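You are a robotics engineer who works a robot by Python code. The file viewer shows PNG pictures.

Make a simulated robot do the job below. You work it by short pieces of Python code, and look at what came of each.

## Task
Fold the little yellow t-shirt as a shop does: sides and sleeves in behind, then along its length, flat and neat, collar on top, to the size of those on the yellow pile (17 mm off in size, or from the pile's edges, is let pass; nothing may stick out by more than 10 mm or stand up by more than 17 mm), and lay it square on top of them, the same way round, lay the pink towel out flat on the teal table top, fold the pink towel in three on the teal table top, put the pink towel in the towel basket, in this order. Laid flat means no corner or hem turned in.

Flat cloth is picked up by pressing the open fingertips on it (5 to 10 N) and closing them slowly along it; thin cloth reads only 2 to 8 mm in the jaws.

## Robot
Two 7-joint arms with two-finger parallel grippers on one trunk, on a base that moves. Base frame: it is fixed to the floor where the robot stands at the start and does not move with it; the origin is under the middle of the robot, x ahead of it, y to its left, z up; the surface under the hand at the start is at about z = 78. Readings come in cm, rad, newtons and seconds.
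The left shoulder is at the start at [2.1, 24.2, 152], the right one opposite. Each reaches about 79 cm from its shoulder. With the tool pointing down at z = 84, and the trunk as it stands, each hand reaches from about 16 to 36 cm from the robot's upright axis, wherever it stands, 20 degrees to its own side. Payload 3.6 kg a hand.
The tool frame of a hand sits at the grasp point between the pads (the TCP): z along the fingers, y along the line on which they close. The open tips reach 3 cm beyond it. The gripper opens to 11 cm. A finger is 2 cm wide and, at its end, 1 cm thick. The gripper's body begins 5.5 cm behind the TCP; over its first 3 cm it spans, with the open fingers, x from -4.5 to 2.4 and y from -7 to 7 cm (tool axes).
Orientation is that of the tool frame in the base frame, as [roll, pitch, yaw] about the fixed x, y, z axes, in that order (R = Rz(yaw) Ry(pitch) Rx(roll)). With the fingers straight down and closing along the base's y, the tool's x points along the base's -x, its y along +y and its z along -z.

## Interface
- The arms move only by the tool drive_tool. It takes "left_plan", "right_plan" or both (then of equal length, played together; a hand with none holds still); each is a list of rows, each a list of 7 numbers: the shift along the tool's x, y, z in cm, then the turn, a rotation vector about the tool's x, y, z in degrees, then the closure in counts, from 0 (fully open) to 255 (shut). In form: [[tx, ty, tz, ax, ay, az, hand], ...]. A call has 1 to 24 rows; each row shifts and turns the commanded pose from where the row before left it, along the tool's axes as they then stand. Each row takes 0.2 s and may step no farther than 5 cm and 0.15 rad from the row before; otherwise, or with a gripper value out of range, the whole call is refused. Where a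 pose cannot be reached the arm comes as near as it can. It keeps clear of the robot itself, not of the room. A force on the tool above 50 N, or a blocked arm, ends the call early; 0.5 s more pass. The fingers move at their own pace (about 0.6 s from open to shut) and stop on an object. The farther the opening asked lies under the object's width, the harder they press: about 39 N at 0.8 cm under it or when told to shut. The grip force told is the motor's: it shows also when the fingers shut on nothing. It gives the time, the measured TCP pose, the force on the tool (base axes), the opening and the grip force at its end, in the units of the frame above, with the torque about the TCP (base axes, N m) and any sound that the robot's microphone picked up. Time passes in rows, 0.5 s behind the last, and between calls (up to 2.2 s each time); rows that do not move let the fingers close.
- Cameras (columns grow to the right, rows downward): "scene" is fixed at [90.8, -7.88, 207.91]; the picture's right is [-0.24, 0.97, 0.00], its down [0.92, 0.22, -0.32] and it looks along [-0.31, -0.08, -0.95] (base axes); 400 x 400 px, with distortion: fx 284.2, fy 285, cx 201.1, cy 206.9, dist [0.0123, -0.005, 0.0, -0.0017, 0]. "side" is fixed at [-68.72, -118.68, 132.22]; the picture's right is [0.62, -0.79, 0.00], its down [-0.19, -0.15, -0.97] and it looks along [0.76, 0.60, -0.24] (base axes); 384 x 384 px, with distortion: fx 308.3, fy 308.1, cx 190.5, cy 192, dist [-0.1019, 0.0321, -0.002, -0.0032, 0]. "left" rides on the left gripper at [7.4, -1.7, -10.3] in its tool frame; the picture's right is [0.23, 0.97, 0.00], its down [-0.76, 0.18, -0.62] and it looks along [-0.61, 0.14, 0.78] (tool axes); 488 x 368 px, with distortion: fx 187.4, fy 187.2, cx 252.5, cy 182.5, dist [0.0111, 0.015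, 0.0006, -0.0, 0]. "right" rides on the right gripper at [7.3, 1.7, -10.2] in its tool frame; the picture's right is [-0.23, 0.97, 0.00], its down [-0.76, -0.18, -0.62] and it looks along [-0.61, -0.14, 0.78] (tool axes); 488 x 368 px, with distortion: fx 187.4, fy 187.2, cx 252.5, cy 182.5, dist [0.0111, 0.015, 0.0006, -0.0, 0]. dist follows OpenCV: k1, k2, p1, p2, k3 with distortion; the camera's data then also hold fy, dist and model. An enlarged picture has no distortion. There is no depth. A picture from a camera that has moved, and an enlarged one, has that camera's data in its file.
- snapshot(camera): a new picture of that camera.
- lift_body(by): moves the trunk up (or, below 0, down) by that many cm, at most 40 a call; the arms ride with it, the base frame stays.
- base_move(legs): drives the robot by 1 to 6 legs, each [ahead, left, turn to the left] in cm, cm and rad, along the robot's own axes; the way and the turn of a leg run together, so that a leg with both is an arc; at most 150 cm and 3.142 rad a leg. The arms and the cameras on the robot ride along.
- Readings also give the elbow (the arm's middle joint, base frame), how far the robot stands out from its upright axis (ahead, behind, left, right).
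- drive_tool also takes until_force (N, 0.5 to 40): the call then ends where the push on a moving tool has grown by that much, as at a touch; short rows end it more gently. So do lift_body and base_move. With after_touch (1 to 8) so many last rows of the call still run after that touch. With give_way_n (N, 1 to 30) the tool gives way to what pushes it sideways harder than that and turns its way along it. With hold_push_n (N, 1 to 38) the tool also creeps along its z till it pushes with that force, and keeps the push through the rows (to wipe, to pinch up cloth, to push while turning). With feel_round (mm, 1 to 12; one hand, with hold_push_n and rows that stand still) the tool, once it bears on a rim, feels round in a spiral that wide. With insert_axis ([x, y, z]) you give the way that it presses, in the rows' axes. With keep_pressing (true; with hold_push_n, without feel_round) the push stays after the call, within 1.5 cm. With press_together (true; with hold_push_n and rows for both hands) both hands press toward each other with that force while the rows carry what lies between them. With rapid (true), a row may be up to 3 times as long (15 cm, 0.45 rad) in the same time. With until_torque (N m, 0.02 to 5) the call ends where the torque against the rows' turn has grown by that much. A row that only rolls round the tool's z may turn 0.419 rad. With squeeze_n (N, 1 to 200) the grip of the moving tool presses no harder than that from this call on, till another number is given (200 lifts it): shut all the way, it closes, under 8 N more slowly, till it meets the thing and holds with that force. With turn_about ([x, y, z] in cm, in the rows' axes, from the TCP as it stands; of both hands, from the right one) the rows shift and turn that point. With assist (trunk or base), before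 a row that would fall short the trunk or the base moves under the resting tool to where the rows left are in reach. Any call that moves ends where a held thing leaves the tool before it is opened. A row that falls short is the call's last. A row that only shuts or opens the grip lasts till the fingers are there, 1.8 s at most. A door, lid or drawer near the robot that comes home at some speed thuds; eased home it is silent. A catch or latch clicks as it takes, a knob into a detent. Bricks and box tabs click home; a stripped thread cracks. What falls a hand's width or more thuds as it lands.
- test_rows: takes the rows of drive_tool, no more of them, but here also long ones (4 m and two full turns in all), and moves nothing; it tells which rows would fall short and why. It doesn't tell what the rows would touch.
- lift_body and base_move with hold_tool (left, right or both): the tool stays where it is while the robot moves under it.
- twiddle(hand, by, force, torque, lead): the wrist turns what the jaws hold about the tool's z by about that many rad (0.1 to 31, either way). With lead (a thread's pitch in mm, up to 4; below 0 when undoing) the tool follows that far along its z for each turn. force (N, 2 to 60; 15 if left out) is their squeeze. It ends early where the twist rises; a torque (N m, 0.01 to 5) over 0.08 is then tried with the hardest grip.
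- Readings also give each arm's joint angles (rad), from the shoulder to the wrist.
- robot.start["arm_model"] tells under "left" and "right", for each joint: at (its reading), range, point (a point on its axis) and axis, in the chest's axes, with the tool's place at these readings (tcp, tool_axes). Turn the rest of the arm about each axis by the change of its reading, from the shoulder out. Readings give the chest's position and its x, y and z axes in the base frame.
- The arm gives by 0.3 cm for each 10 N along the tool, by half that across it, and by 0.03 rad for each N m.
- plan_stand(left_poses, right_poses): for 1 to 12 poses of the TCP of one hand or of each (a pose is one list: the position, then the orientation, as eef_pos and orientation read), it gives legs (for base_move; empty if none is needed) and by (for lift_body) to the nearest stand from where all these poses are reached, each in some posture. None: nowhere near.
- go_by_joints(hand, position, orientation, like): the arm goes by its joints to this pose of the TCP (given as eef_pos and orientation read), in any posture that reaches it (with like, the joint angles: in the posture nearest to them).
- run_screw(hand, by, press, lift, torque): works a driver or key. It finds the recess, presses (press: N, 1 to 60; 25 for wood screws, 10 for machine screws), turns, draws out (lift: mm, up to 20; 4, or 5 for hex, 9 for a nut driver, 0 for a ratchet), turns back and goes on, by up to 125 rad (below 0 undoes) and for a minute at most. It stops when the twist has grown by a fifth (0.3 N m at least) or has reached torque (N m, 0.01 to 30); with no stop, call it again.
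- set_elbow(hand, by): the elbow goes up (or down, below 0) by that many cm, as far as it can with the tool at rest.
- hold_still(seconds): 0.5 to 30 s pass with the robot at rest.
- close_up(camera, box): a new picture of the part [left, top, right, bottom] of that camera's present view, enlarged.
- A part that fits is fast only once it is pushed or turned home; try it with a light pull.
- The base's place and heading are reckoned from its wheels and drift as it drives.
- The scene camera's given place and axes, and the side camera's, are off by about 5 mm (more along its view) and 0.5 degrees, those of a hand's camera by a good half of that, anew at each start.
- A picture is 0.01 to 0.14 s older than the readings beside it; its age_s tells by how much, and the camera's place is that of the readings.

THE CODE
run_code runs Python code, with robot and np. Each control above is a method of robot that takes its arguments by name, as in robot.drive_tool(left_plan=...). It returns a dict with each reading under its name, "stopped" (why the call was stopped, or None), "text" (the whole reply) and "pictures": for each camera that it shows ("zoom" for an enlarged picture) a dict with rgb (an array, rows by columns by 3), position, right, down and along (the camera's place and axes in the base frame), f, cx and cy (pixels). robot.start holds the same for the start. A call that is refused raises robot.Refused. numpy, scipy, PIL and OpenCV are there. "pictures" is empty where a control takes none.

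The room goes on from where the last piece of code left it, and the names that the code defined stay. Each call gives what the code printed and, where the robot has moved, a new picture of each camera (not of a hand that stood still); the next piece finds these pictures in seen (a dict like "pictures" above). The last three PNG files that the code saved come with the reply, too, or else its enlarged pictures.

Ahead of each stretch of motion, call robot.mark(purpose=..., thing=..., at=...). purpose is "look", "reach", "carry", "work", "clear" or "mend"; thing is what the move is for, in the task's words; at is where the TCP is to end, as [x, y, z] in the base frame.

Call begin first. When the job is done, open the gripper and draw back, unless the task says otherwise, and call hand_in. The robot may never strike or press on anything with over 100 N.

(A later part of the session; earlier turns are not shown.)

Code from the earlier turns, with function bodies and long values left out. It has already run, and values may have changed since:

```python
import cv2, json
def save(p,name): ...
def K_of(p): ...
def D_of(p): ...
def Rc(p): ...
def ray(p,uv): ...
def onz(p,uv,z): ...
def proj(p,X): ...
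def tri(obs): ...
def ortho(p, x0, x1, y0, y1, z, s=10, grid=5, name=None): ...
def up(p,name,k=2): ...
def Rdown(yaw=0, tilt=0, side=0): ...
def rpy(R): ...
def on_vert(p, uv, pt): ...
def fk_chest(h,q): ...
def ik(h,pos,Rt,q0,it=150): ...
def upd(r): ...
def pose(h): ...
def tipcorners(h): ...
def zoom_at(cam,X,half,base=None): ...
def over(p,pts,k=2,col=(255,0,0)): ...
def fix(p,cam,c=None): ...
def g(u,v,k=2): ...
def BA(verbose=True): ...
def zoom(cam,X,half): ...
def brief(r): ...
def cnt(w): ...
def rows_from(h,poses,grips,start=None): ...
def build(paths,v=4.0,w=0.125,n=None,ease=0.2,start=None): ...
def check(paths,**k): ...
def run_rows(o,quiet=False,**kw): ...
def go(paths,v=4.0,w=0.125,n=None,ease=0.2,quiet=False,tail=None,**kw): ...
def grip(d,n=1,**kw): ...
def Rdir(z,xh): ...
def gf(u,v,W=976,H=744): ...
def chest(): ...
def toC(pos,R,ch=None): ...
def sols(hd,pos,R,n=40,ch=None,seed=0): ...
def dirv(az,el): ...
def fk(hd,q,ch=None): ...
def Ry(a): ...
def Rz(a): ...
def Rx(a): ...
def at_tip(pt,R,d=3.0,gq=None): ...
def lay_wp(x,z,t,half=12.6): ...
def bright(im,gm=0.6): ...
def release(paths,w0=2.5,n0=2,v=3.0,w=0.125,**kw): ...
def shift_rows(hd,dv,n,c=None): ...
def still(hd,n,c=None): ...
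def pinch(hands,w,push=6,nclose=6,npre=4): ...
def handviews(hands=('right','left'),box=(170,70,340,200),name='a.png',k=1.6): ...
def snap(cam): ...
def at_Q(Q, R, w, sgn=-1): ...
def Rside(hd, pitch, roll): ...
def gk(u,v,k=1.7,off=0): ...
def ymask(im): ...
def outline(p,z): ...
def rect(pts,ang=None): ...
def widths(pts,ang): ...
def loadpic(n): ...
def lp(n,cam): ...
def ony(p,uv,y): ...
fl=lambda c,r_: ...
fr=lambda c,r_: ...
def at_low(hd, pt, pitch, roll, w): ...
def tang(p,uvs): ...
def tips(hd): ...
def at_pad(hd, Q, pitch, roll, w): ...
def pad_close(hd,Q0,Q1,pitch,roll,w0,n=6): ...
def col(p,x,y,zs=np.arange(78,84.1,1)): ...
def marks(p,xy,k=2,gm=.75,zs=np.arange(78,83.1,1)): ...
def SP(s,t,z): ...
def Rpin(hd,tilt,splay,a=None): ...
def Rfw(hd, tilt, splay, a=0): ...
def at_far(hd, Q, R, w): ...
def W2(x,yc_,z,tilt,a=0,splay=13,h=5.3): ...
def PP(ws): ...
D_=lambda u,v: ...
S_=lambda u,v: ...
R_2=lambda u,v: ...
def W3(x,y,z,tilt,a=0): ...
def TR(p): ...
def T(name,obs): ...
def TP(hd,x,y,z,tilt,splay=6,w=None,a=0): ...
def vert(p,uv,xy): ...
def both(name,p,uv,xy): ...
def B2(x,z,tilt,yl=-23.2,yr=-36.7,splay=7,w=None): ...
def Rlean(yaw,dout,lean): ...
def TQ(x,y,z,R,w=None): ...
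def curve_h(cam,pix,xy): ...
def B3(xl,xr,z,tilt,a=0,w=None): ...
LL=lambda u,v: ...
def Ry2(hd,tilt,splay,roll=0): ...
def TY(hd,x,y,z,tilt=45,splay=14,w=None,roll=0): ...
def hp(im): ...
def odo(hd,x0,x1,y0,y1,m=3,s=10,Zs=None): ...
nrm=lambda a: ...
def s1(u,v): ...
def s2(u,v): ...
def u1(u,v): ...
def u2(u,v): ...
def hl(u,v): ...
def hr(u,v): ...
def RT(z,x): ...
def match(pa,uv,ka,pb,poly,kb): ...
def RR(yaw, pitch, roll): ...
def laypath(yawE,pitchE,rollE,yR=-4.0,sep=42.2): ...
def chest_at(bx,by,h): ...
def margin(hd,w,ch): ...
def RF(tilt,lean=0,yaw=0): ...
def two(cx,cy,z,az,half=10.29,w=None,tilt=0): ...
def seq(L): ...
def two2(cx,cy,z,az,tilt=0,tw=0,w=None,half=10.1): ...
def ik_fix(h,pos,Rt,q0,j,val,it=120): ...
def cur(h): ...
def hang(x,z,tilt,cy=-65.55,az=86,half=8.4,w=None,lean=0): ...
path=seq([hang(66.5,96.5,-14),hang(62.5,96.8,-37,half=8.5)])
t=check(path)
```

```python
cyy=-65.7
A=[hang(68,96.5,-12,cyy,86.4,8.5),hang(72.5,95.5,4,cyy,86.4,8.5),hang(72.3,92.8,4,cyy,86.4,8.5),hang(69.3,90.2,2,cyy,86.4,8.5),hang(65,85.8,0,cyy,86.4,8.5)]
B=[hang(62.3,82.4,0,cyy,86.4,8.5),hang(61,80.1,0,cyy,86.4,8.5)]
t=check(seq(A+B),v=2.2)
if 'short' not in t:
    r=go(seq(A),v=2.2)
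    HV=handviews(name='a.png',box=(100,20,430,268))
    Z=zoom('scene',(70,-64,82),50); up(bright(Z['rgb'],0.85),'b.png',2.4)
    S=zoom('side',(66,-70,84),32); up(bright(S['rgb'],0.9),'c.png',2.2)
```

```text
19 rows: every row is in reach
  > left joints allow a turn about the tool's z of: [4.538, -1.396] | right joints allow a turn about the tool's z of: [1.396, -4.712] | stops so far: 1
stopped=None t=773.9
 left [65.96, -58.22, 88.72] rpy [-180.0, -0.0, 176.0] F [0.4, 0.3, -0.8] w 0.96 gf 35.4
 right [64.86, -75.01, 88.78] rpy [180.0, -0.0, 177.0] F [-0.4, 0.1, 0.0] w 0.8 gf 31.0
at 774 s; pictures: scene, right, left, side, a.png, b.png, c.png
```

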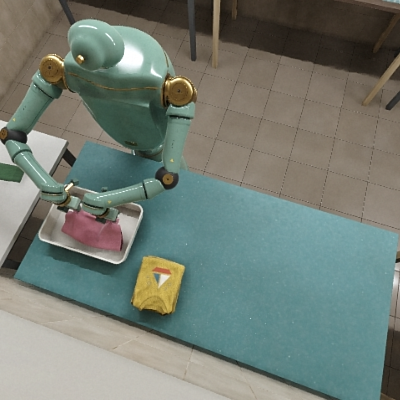

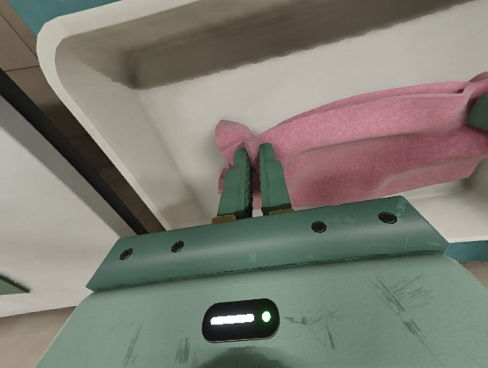

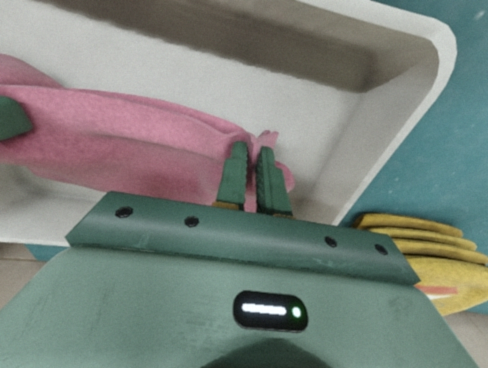

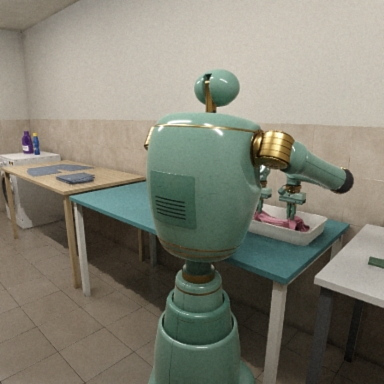

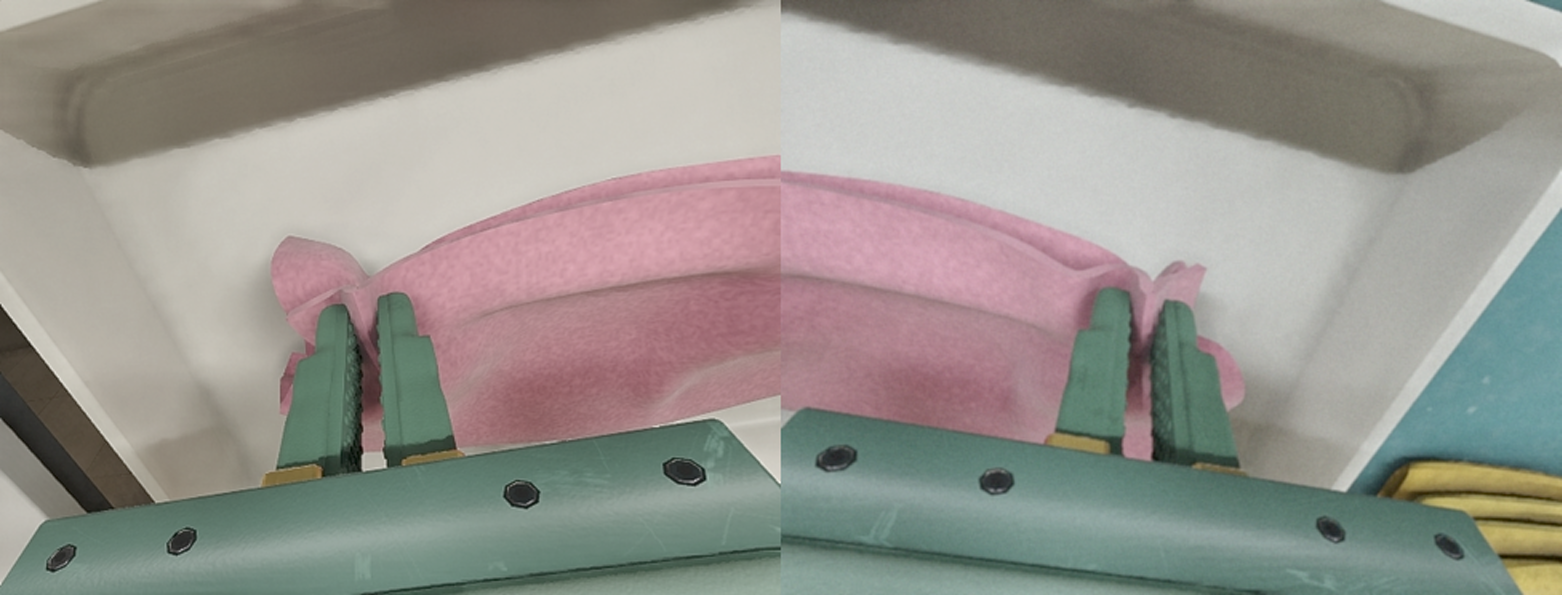

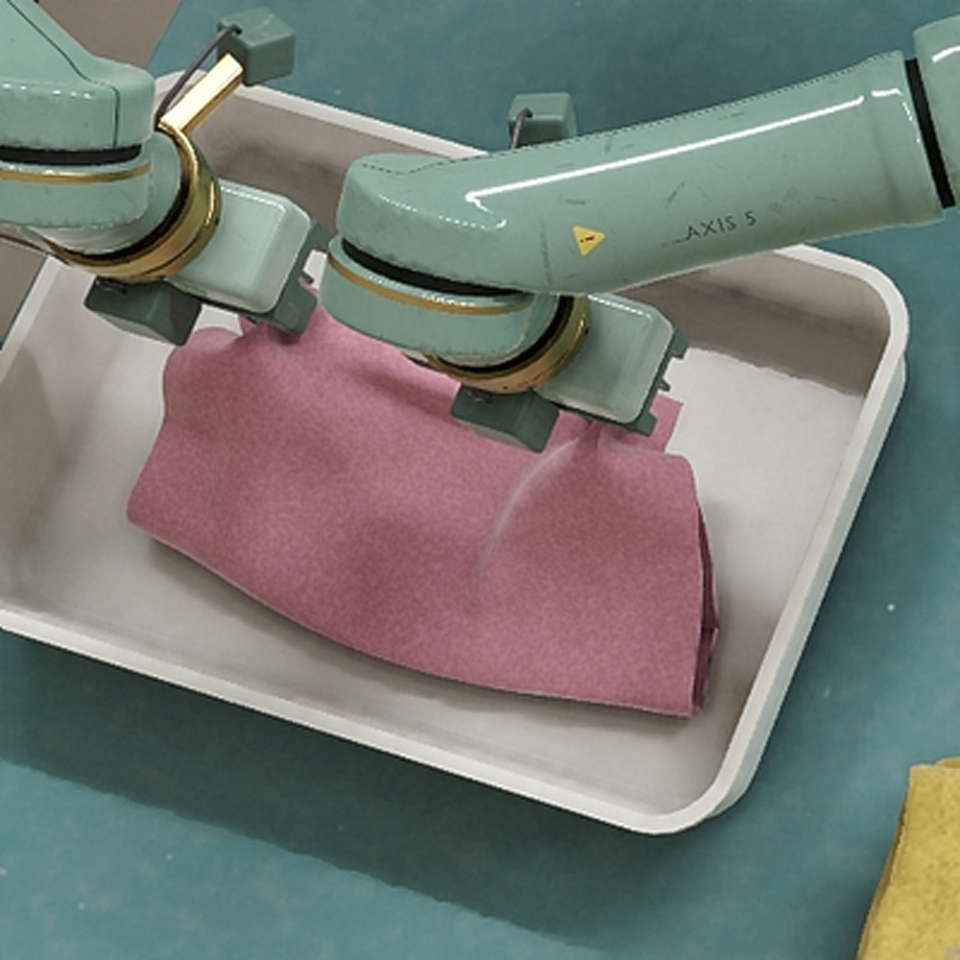

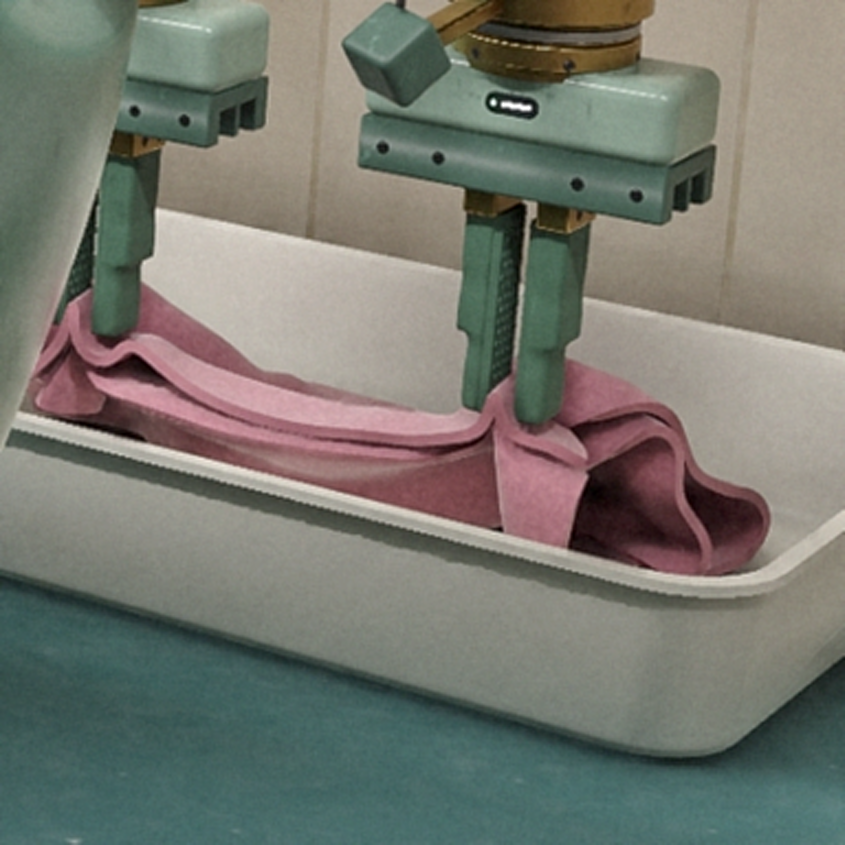

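```python
B=[hang(62.1,82.6,0,cyy,86.4,8.5),hang(60.8,80.2,0,cyy,86.4,8.5)]
r=go(seq(B),v=2)
HV=handviews(name='a.png',box=(130,30,400,233))
Z=zoom('scene',(69,-64,81),48); up(bright(Z['rgb'],0.85),'b.png',2.4)
```

```text
> left joints allow a turn about the tool's z of: [4.712, -1.222] | right joints allow a turn about the tool's z of: [1.222, -4.538] | stops so far: 1
stopped=None t=775.4
 left [61.66, -58.1, 83.19] rpy [180.0, 0.0, 177.0] F [0.8, -0.2, 1.5] w 0.96 gf 34.9
 right [60.54, -75.04, 83.24] rpy [180.0, 0.0, 177.0] F [-0.2, 0.1, 0.5] w 0.78 gf 30.4
at 775 s; pictures: scene, right, left, side, a.png, b.png
```

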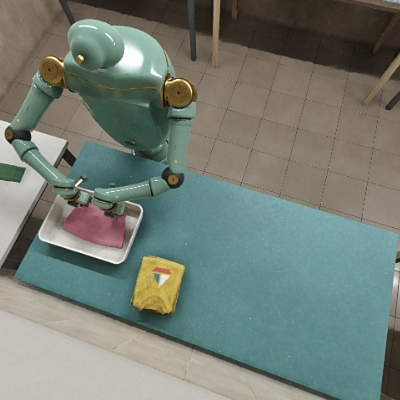

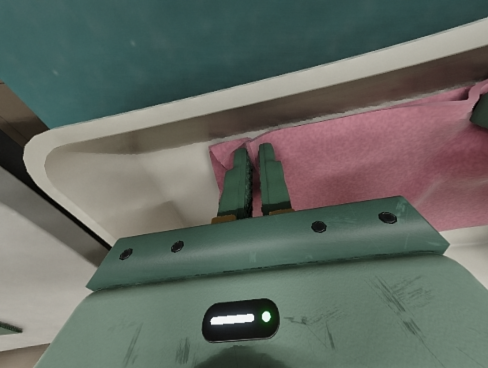

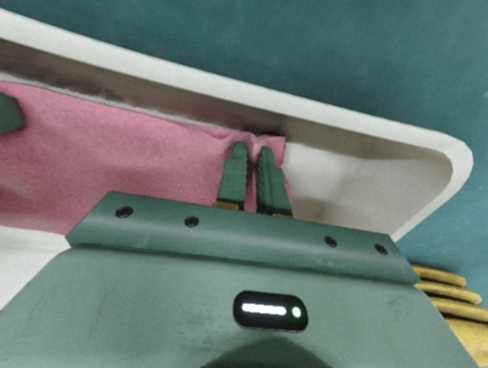

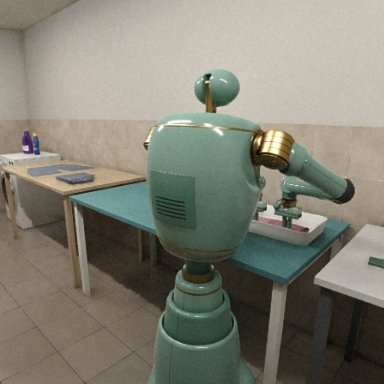

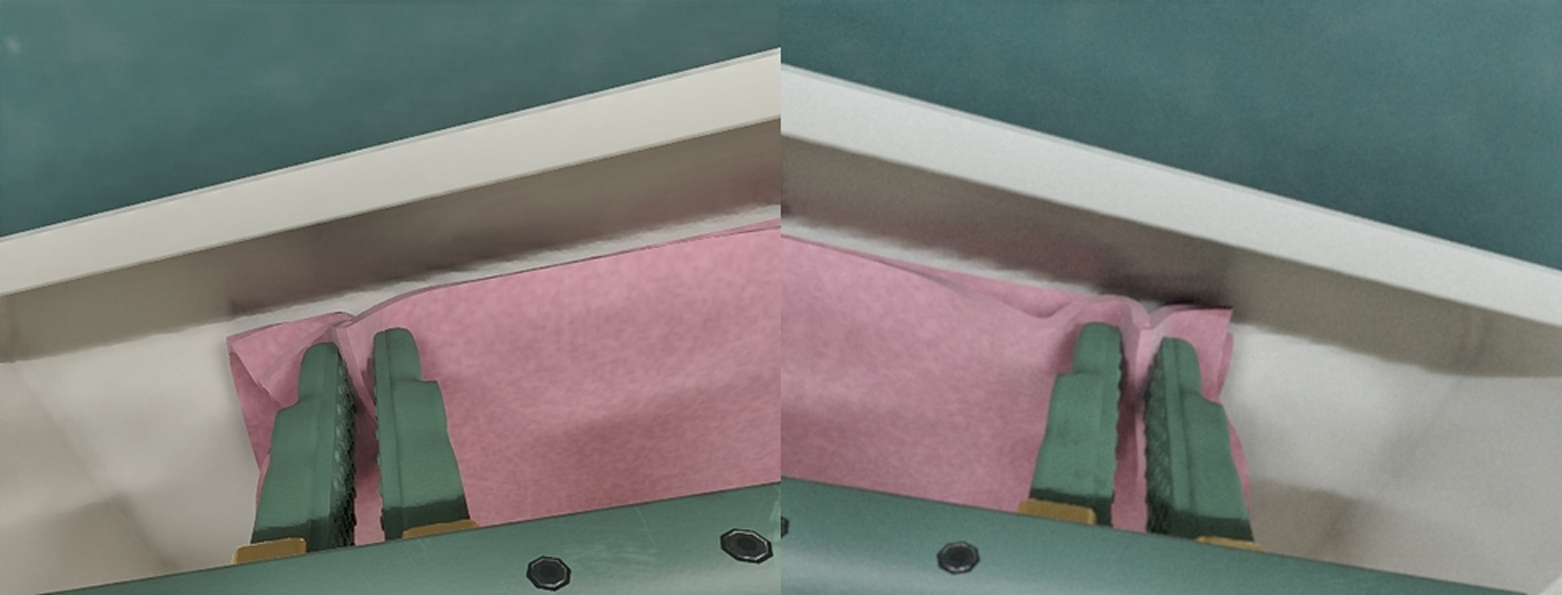

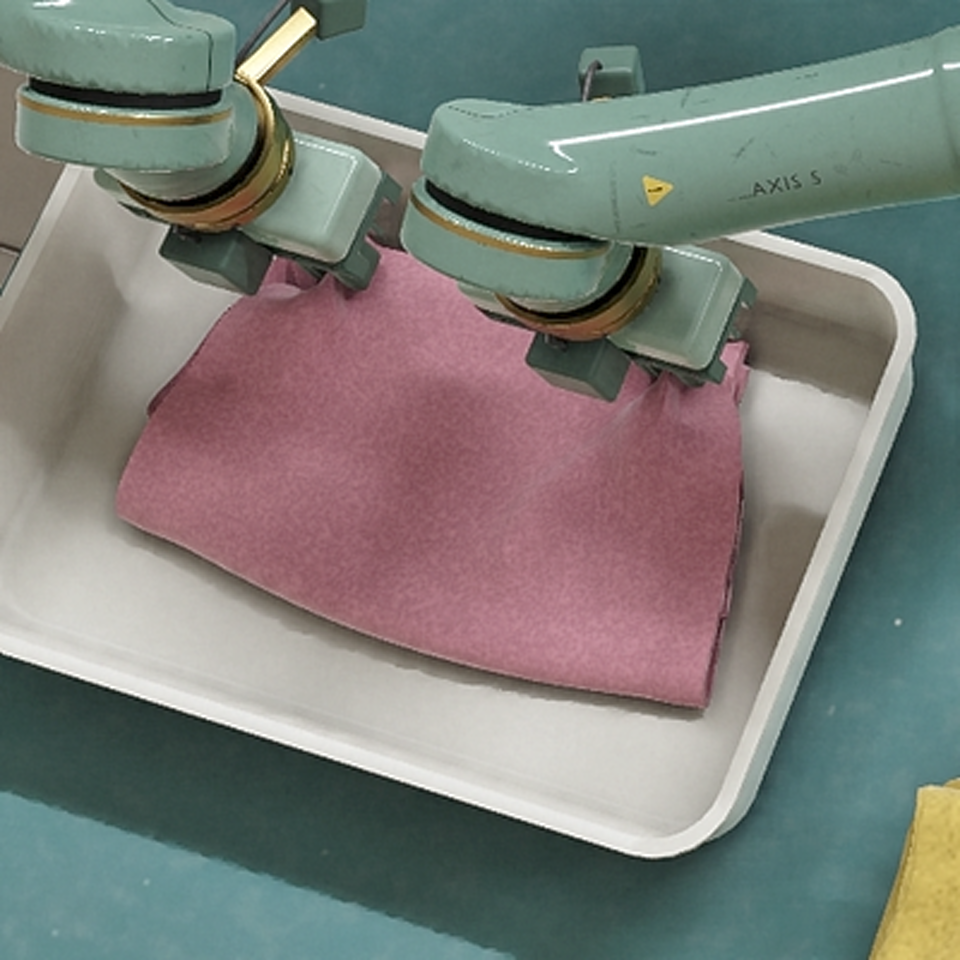

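```python
ws=np.linspace(1.0,5.0,6)[1:]
o={h:still(h,2)+[[0,s*0.42,0,0,0,0,cnt(w)] for w in ws] for h,s in(('left',1),('right',-1))}
r=run_rows(o,hold_push_n=4)
HV=handviews(name='a.png',box=(130,30,400,233))
Z=zoom('scene',(69,-64,81),48); up(bright(Z['rgb'],0.85),'b.png',2.4)
```

```text
> left joints allow a turn about the tool's z of: [4.538, -1.222] | right joints allow a turn about the tool's z of: [1.222, -4.538] | stops so far: 1
stopped=None t=777.2
 left [61.74, -56.06, 82.85] rpy [180.0, 0.0, 176.0] F [0.1, -1.4, 1.1] w 4.96 gf 0.2
 right [60.39, -77.13, 82.71] rpy [180.0, 0.0, 177.0] F [-0.7, 1.2, 1.1] w 4.99 gf 0.0
at 777 s; pictures: scene, right, left, side, a.png, b.png
```

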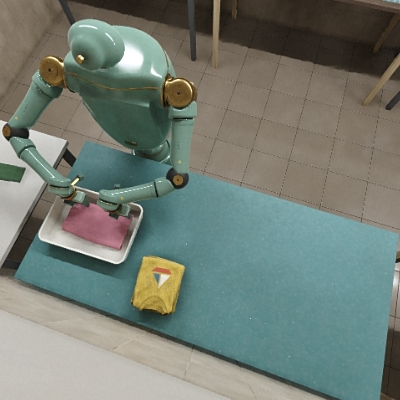

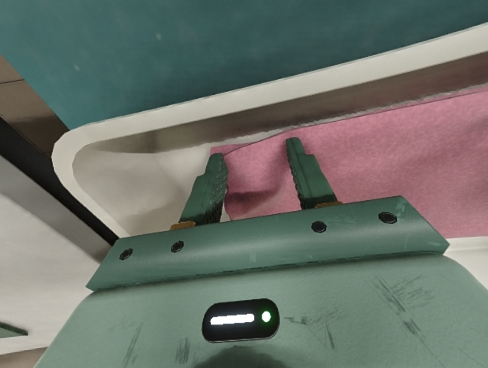

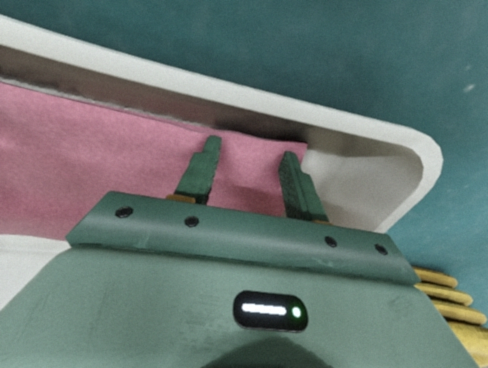

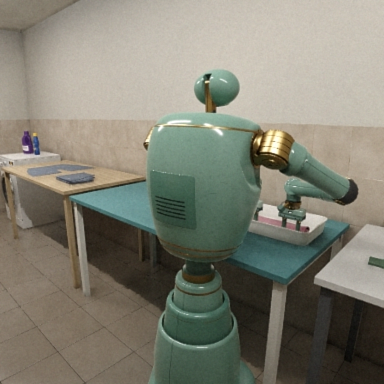

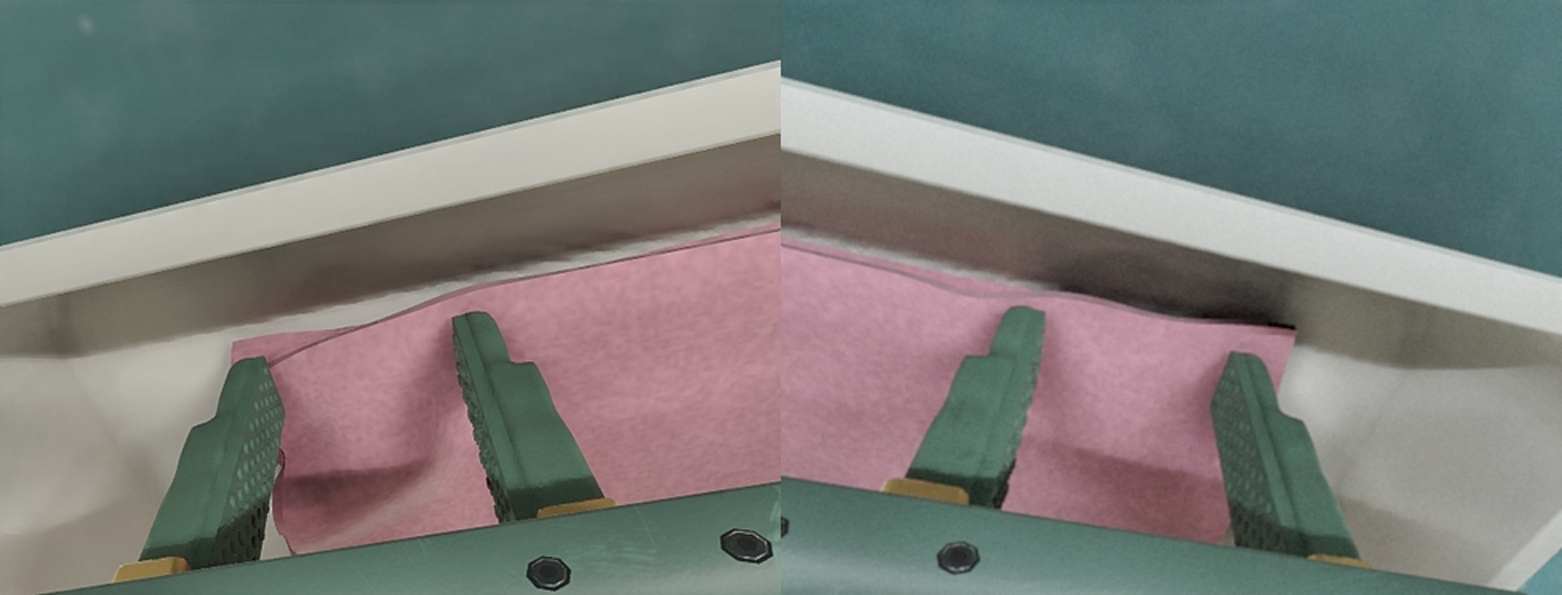

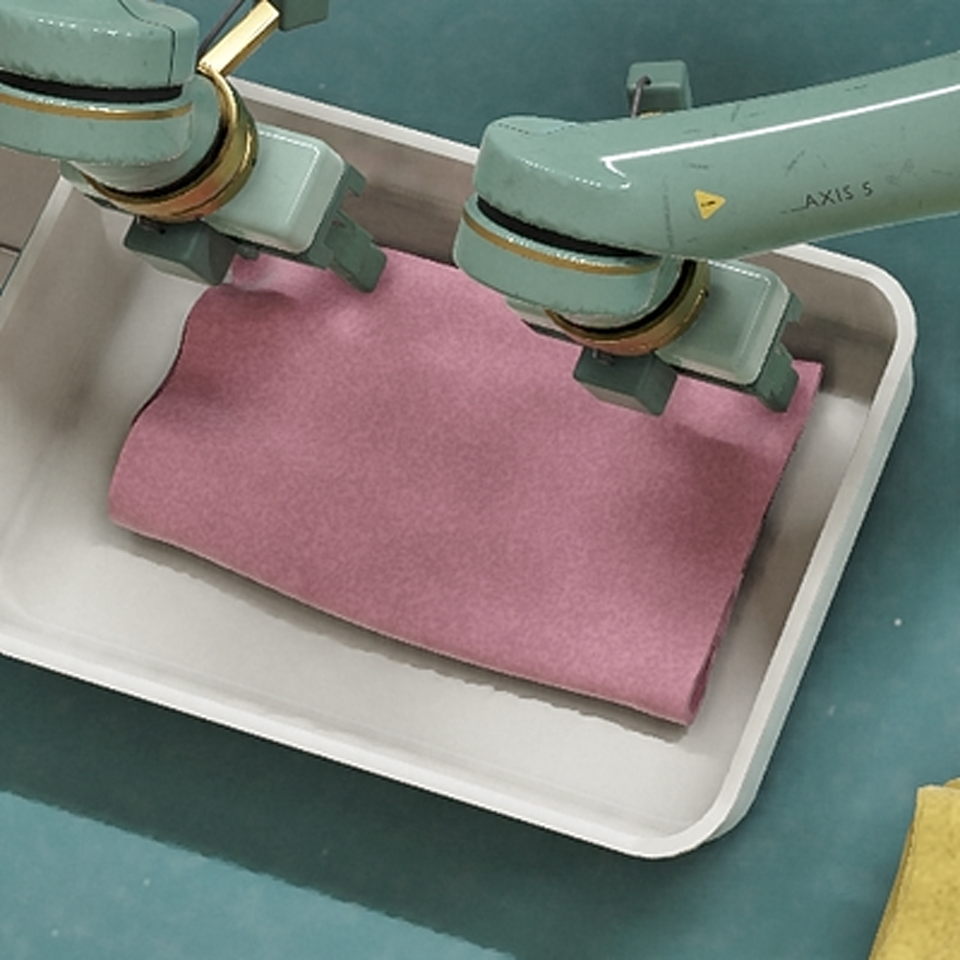

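```python
robot.mark(purpose='clear',thing='pink towel',at=[52,-48,101])
tl,Rl=cur('left'); tr,Rr=cur('right')
path={'left':[TQ(tl[0],tl[1],83,Rl),TQ(60,-53.5,91,Rl,6.5),TQ(52,-48,98,Rdown(-3),8)],'right':[TQ(tr[0],tr[1],83,Rr),TQ(59,-78,91,Rr,6.5),TQ(51,-84,98,Rdown(-3),8)]}
t=check(path,v=3)
if 'short' not in t:
    r=go(path,v=3)
    HV=handviews(name='a.png',box=(60,0,460,300))
    Z=zoom('scene',(68,-65,80),50); ortho(Z,52,86,-88,-44,79.5,s=22,grid=5,name='b.png')
    Z1=zoom('scene',(68,-51,80),24); up(bright(Z1['rgb'],0.8),'c.png',2.2)
```

```text
10 rows: every row is in reach
  > left joints allow a turn about the tool's z of: [5.76, -1.571] | right joints allow a turn about the tool's z of: [1.222, -5.411] | stops so far: 1
stopped=None t=779.7
 left [52.27, -48.82, 100.94] rpy [180.0, 0.0, 177.0] F [0.3, 0.0, -0.3] w 7.95 gf 0.0
 right [51.32, -84.74, 101.0] rpy [-180.0, 0.0, 176.0] F [-0.3, 0.2, 0.2] w 7.9 gf 0.2
at 780 s; pictures: scene, right, left, side, a.png, b.png, c.png
```

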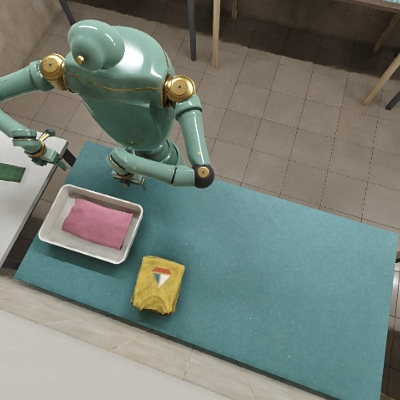

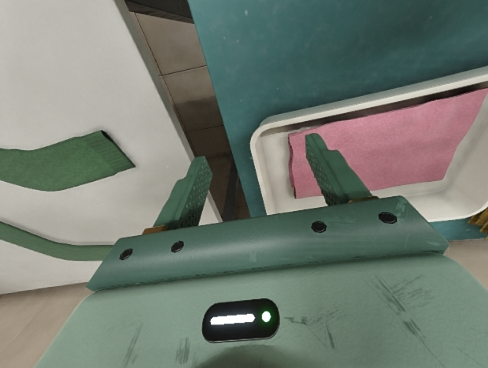

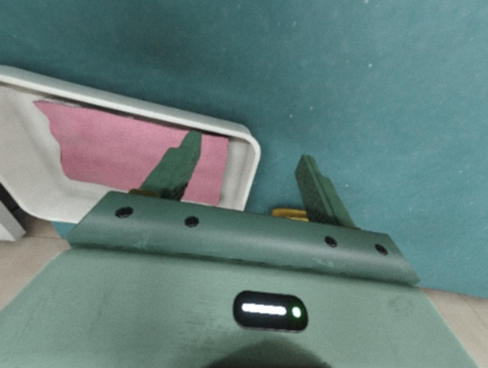

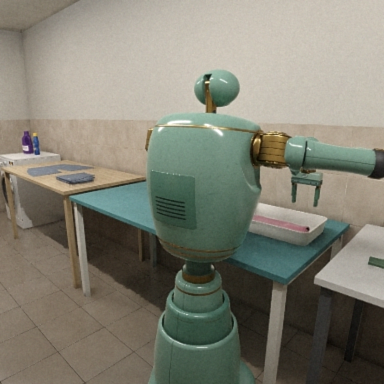

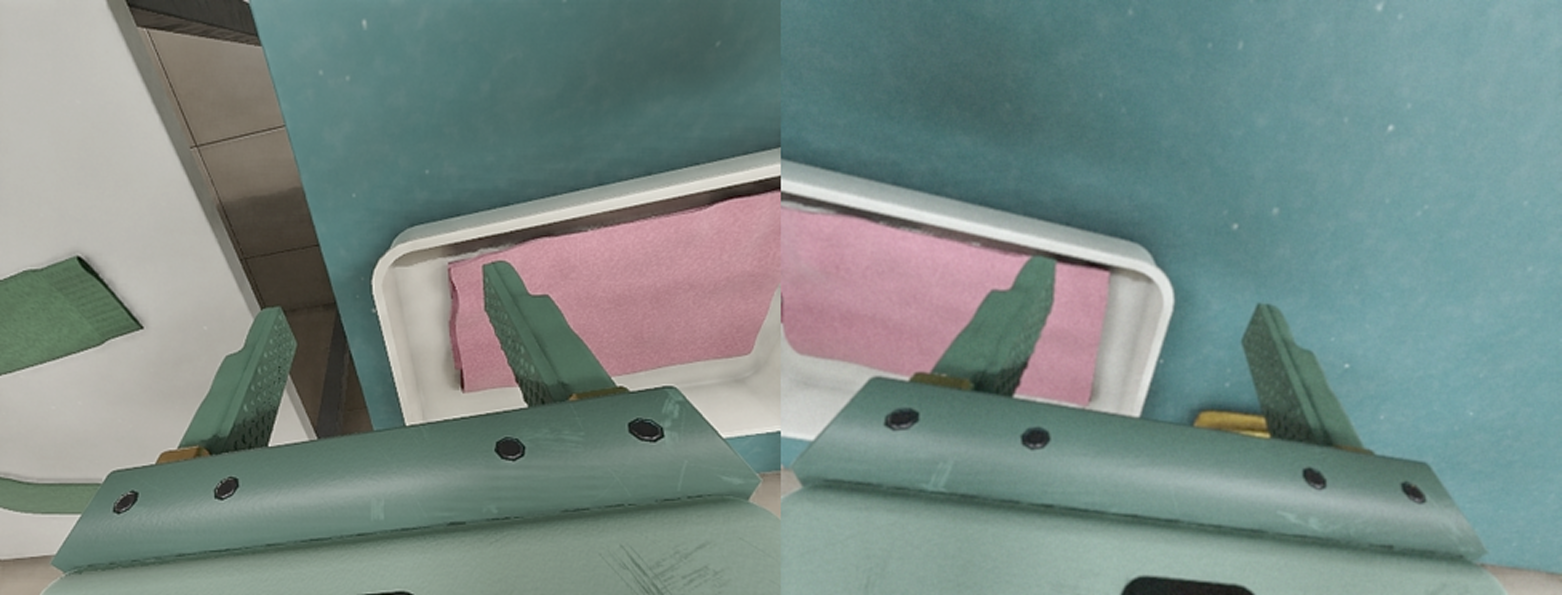

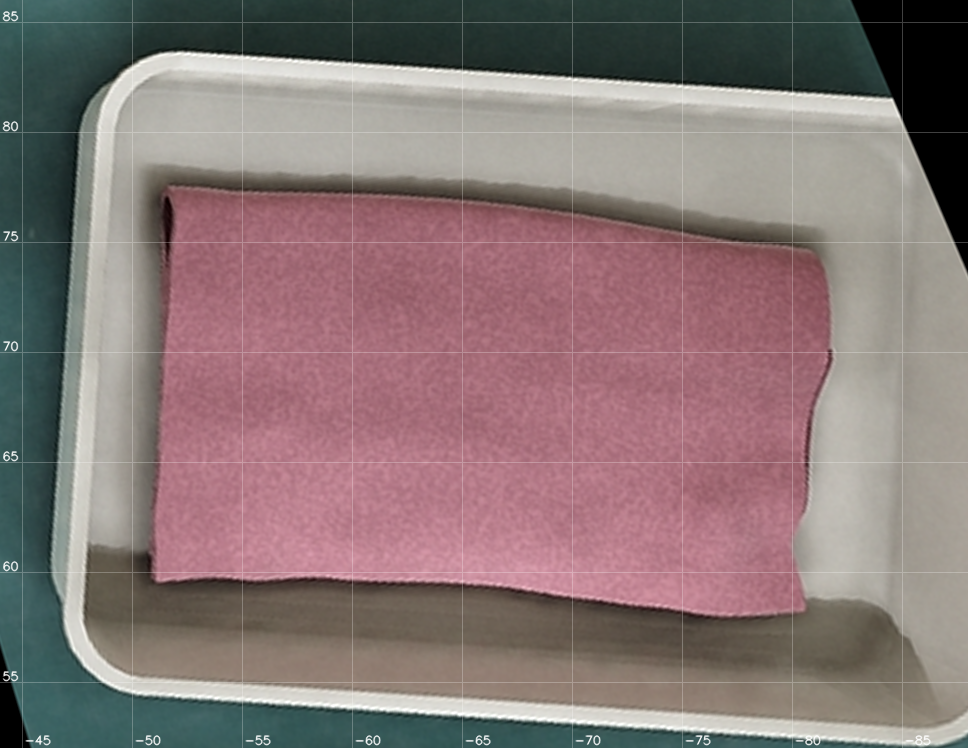

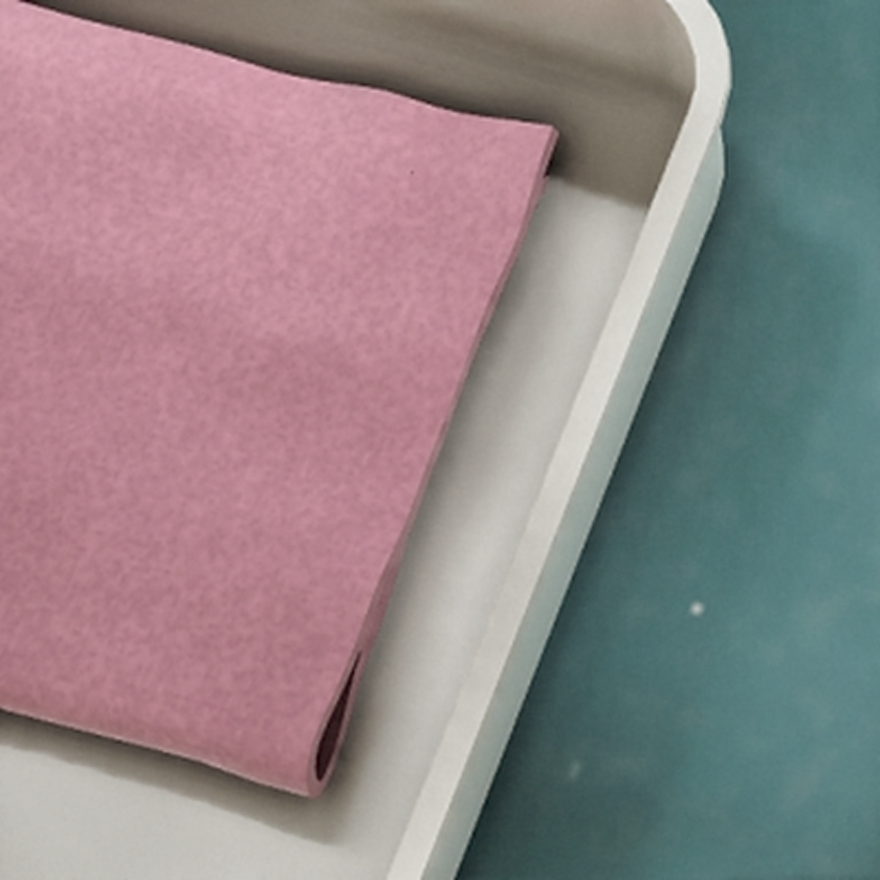

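```python
Rz_=fix(robot.close_up(camera='right',box=[265,110,385,210])['pictures']['zoom'],'right')
Sb=zoom('side',(68,-76,81),22)
a=bright(Rz_['rgb'],0.8); b=bright(cv2.resize(Sb['rgb'],(a.shape[0],a.shape[0])),0.9)
up(np.hstack([a,b]),'a.png',1.8)
Z3=zoom('scene',(88,-29.5,86),45); ortho(Z3,70,106,-46,-12,86.3,s=22,grid=5,name='b.png')
Zr=zoom('scene',(68,-79,80),26); up(bright(Zr['rgb'],0.8),'c.png',2.2)
```

```text
at 780 s; pictures: a.png, b.png, c.png
```

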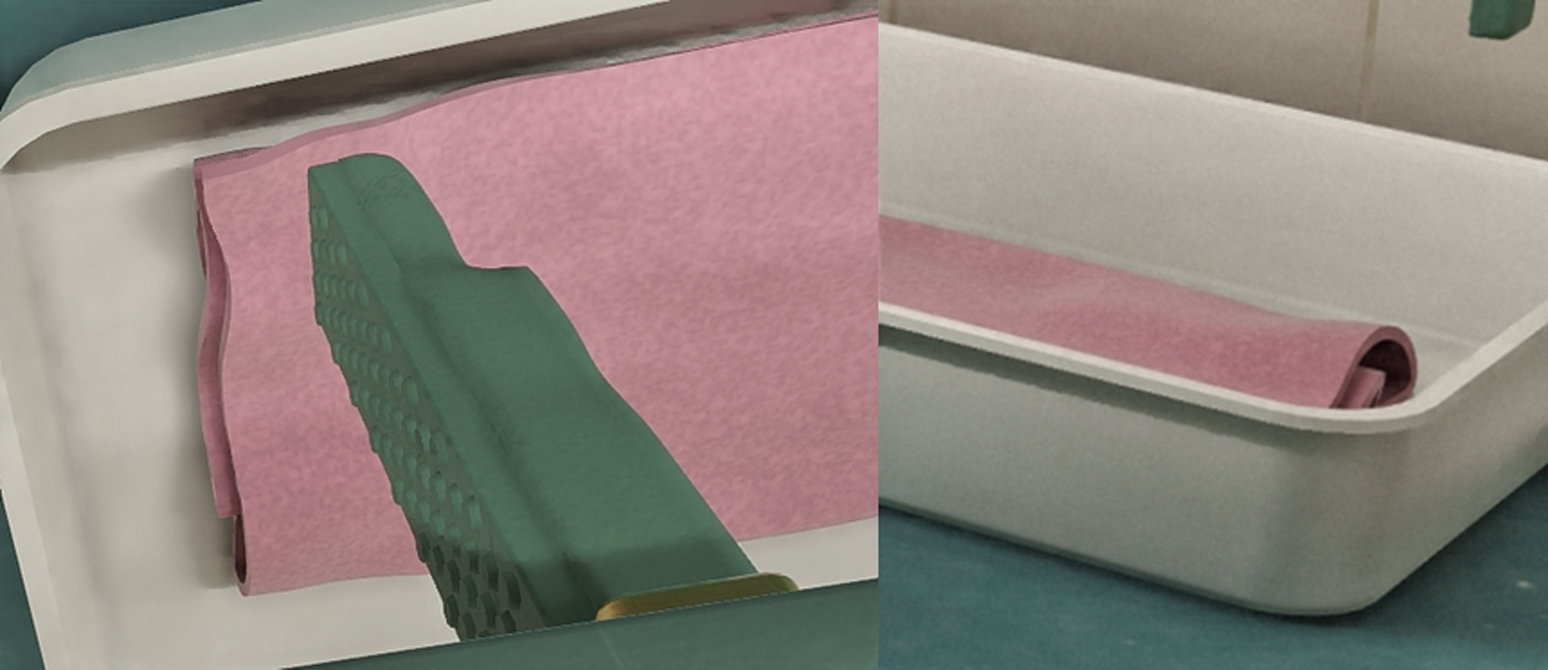

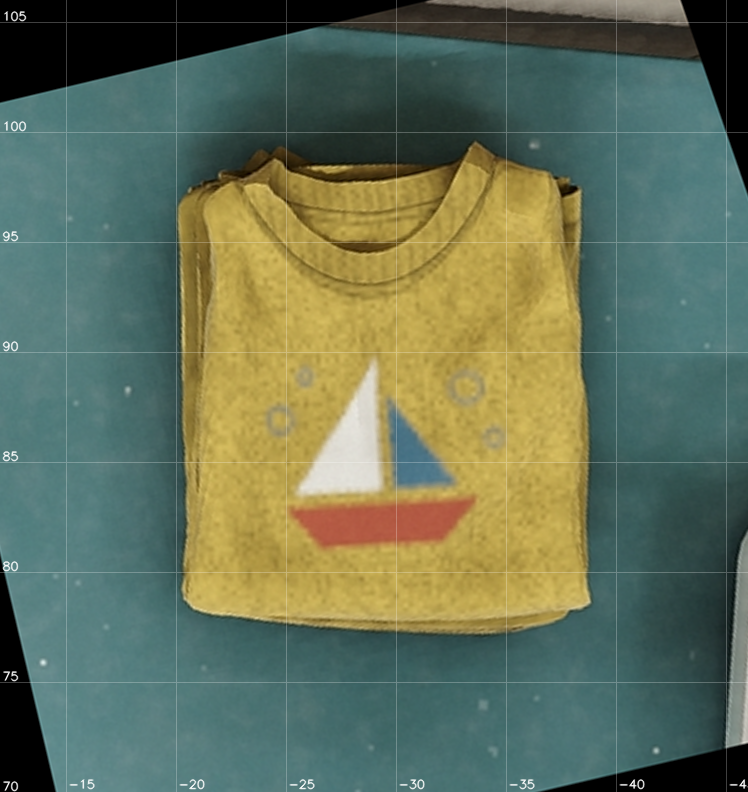

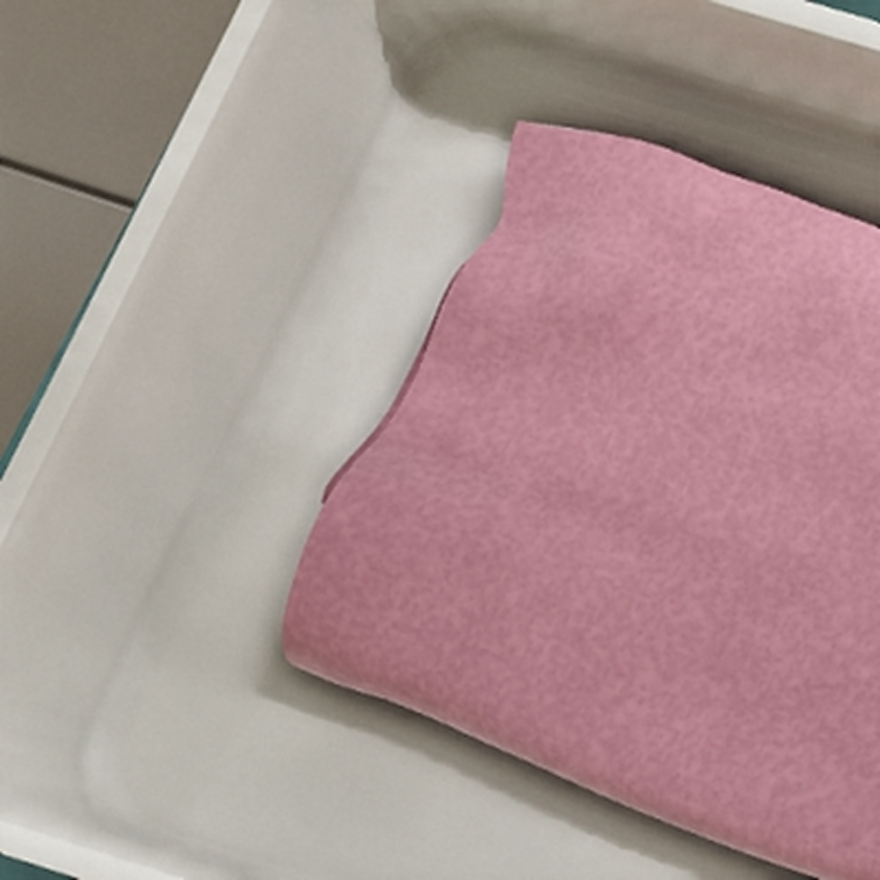

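Request:
hand_in()

```text
Handed in.
```

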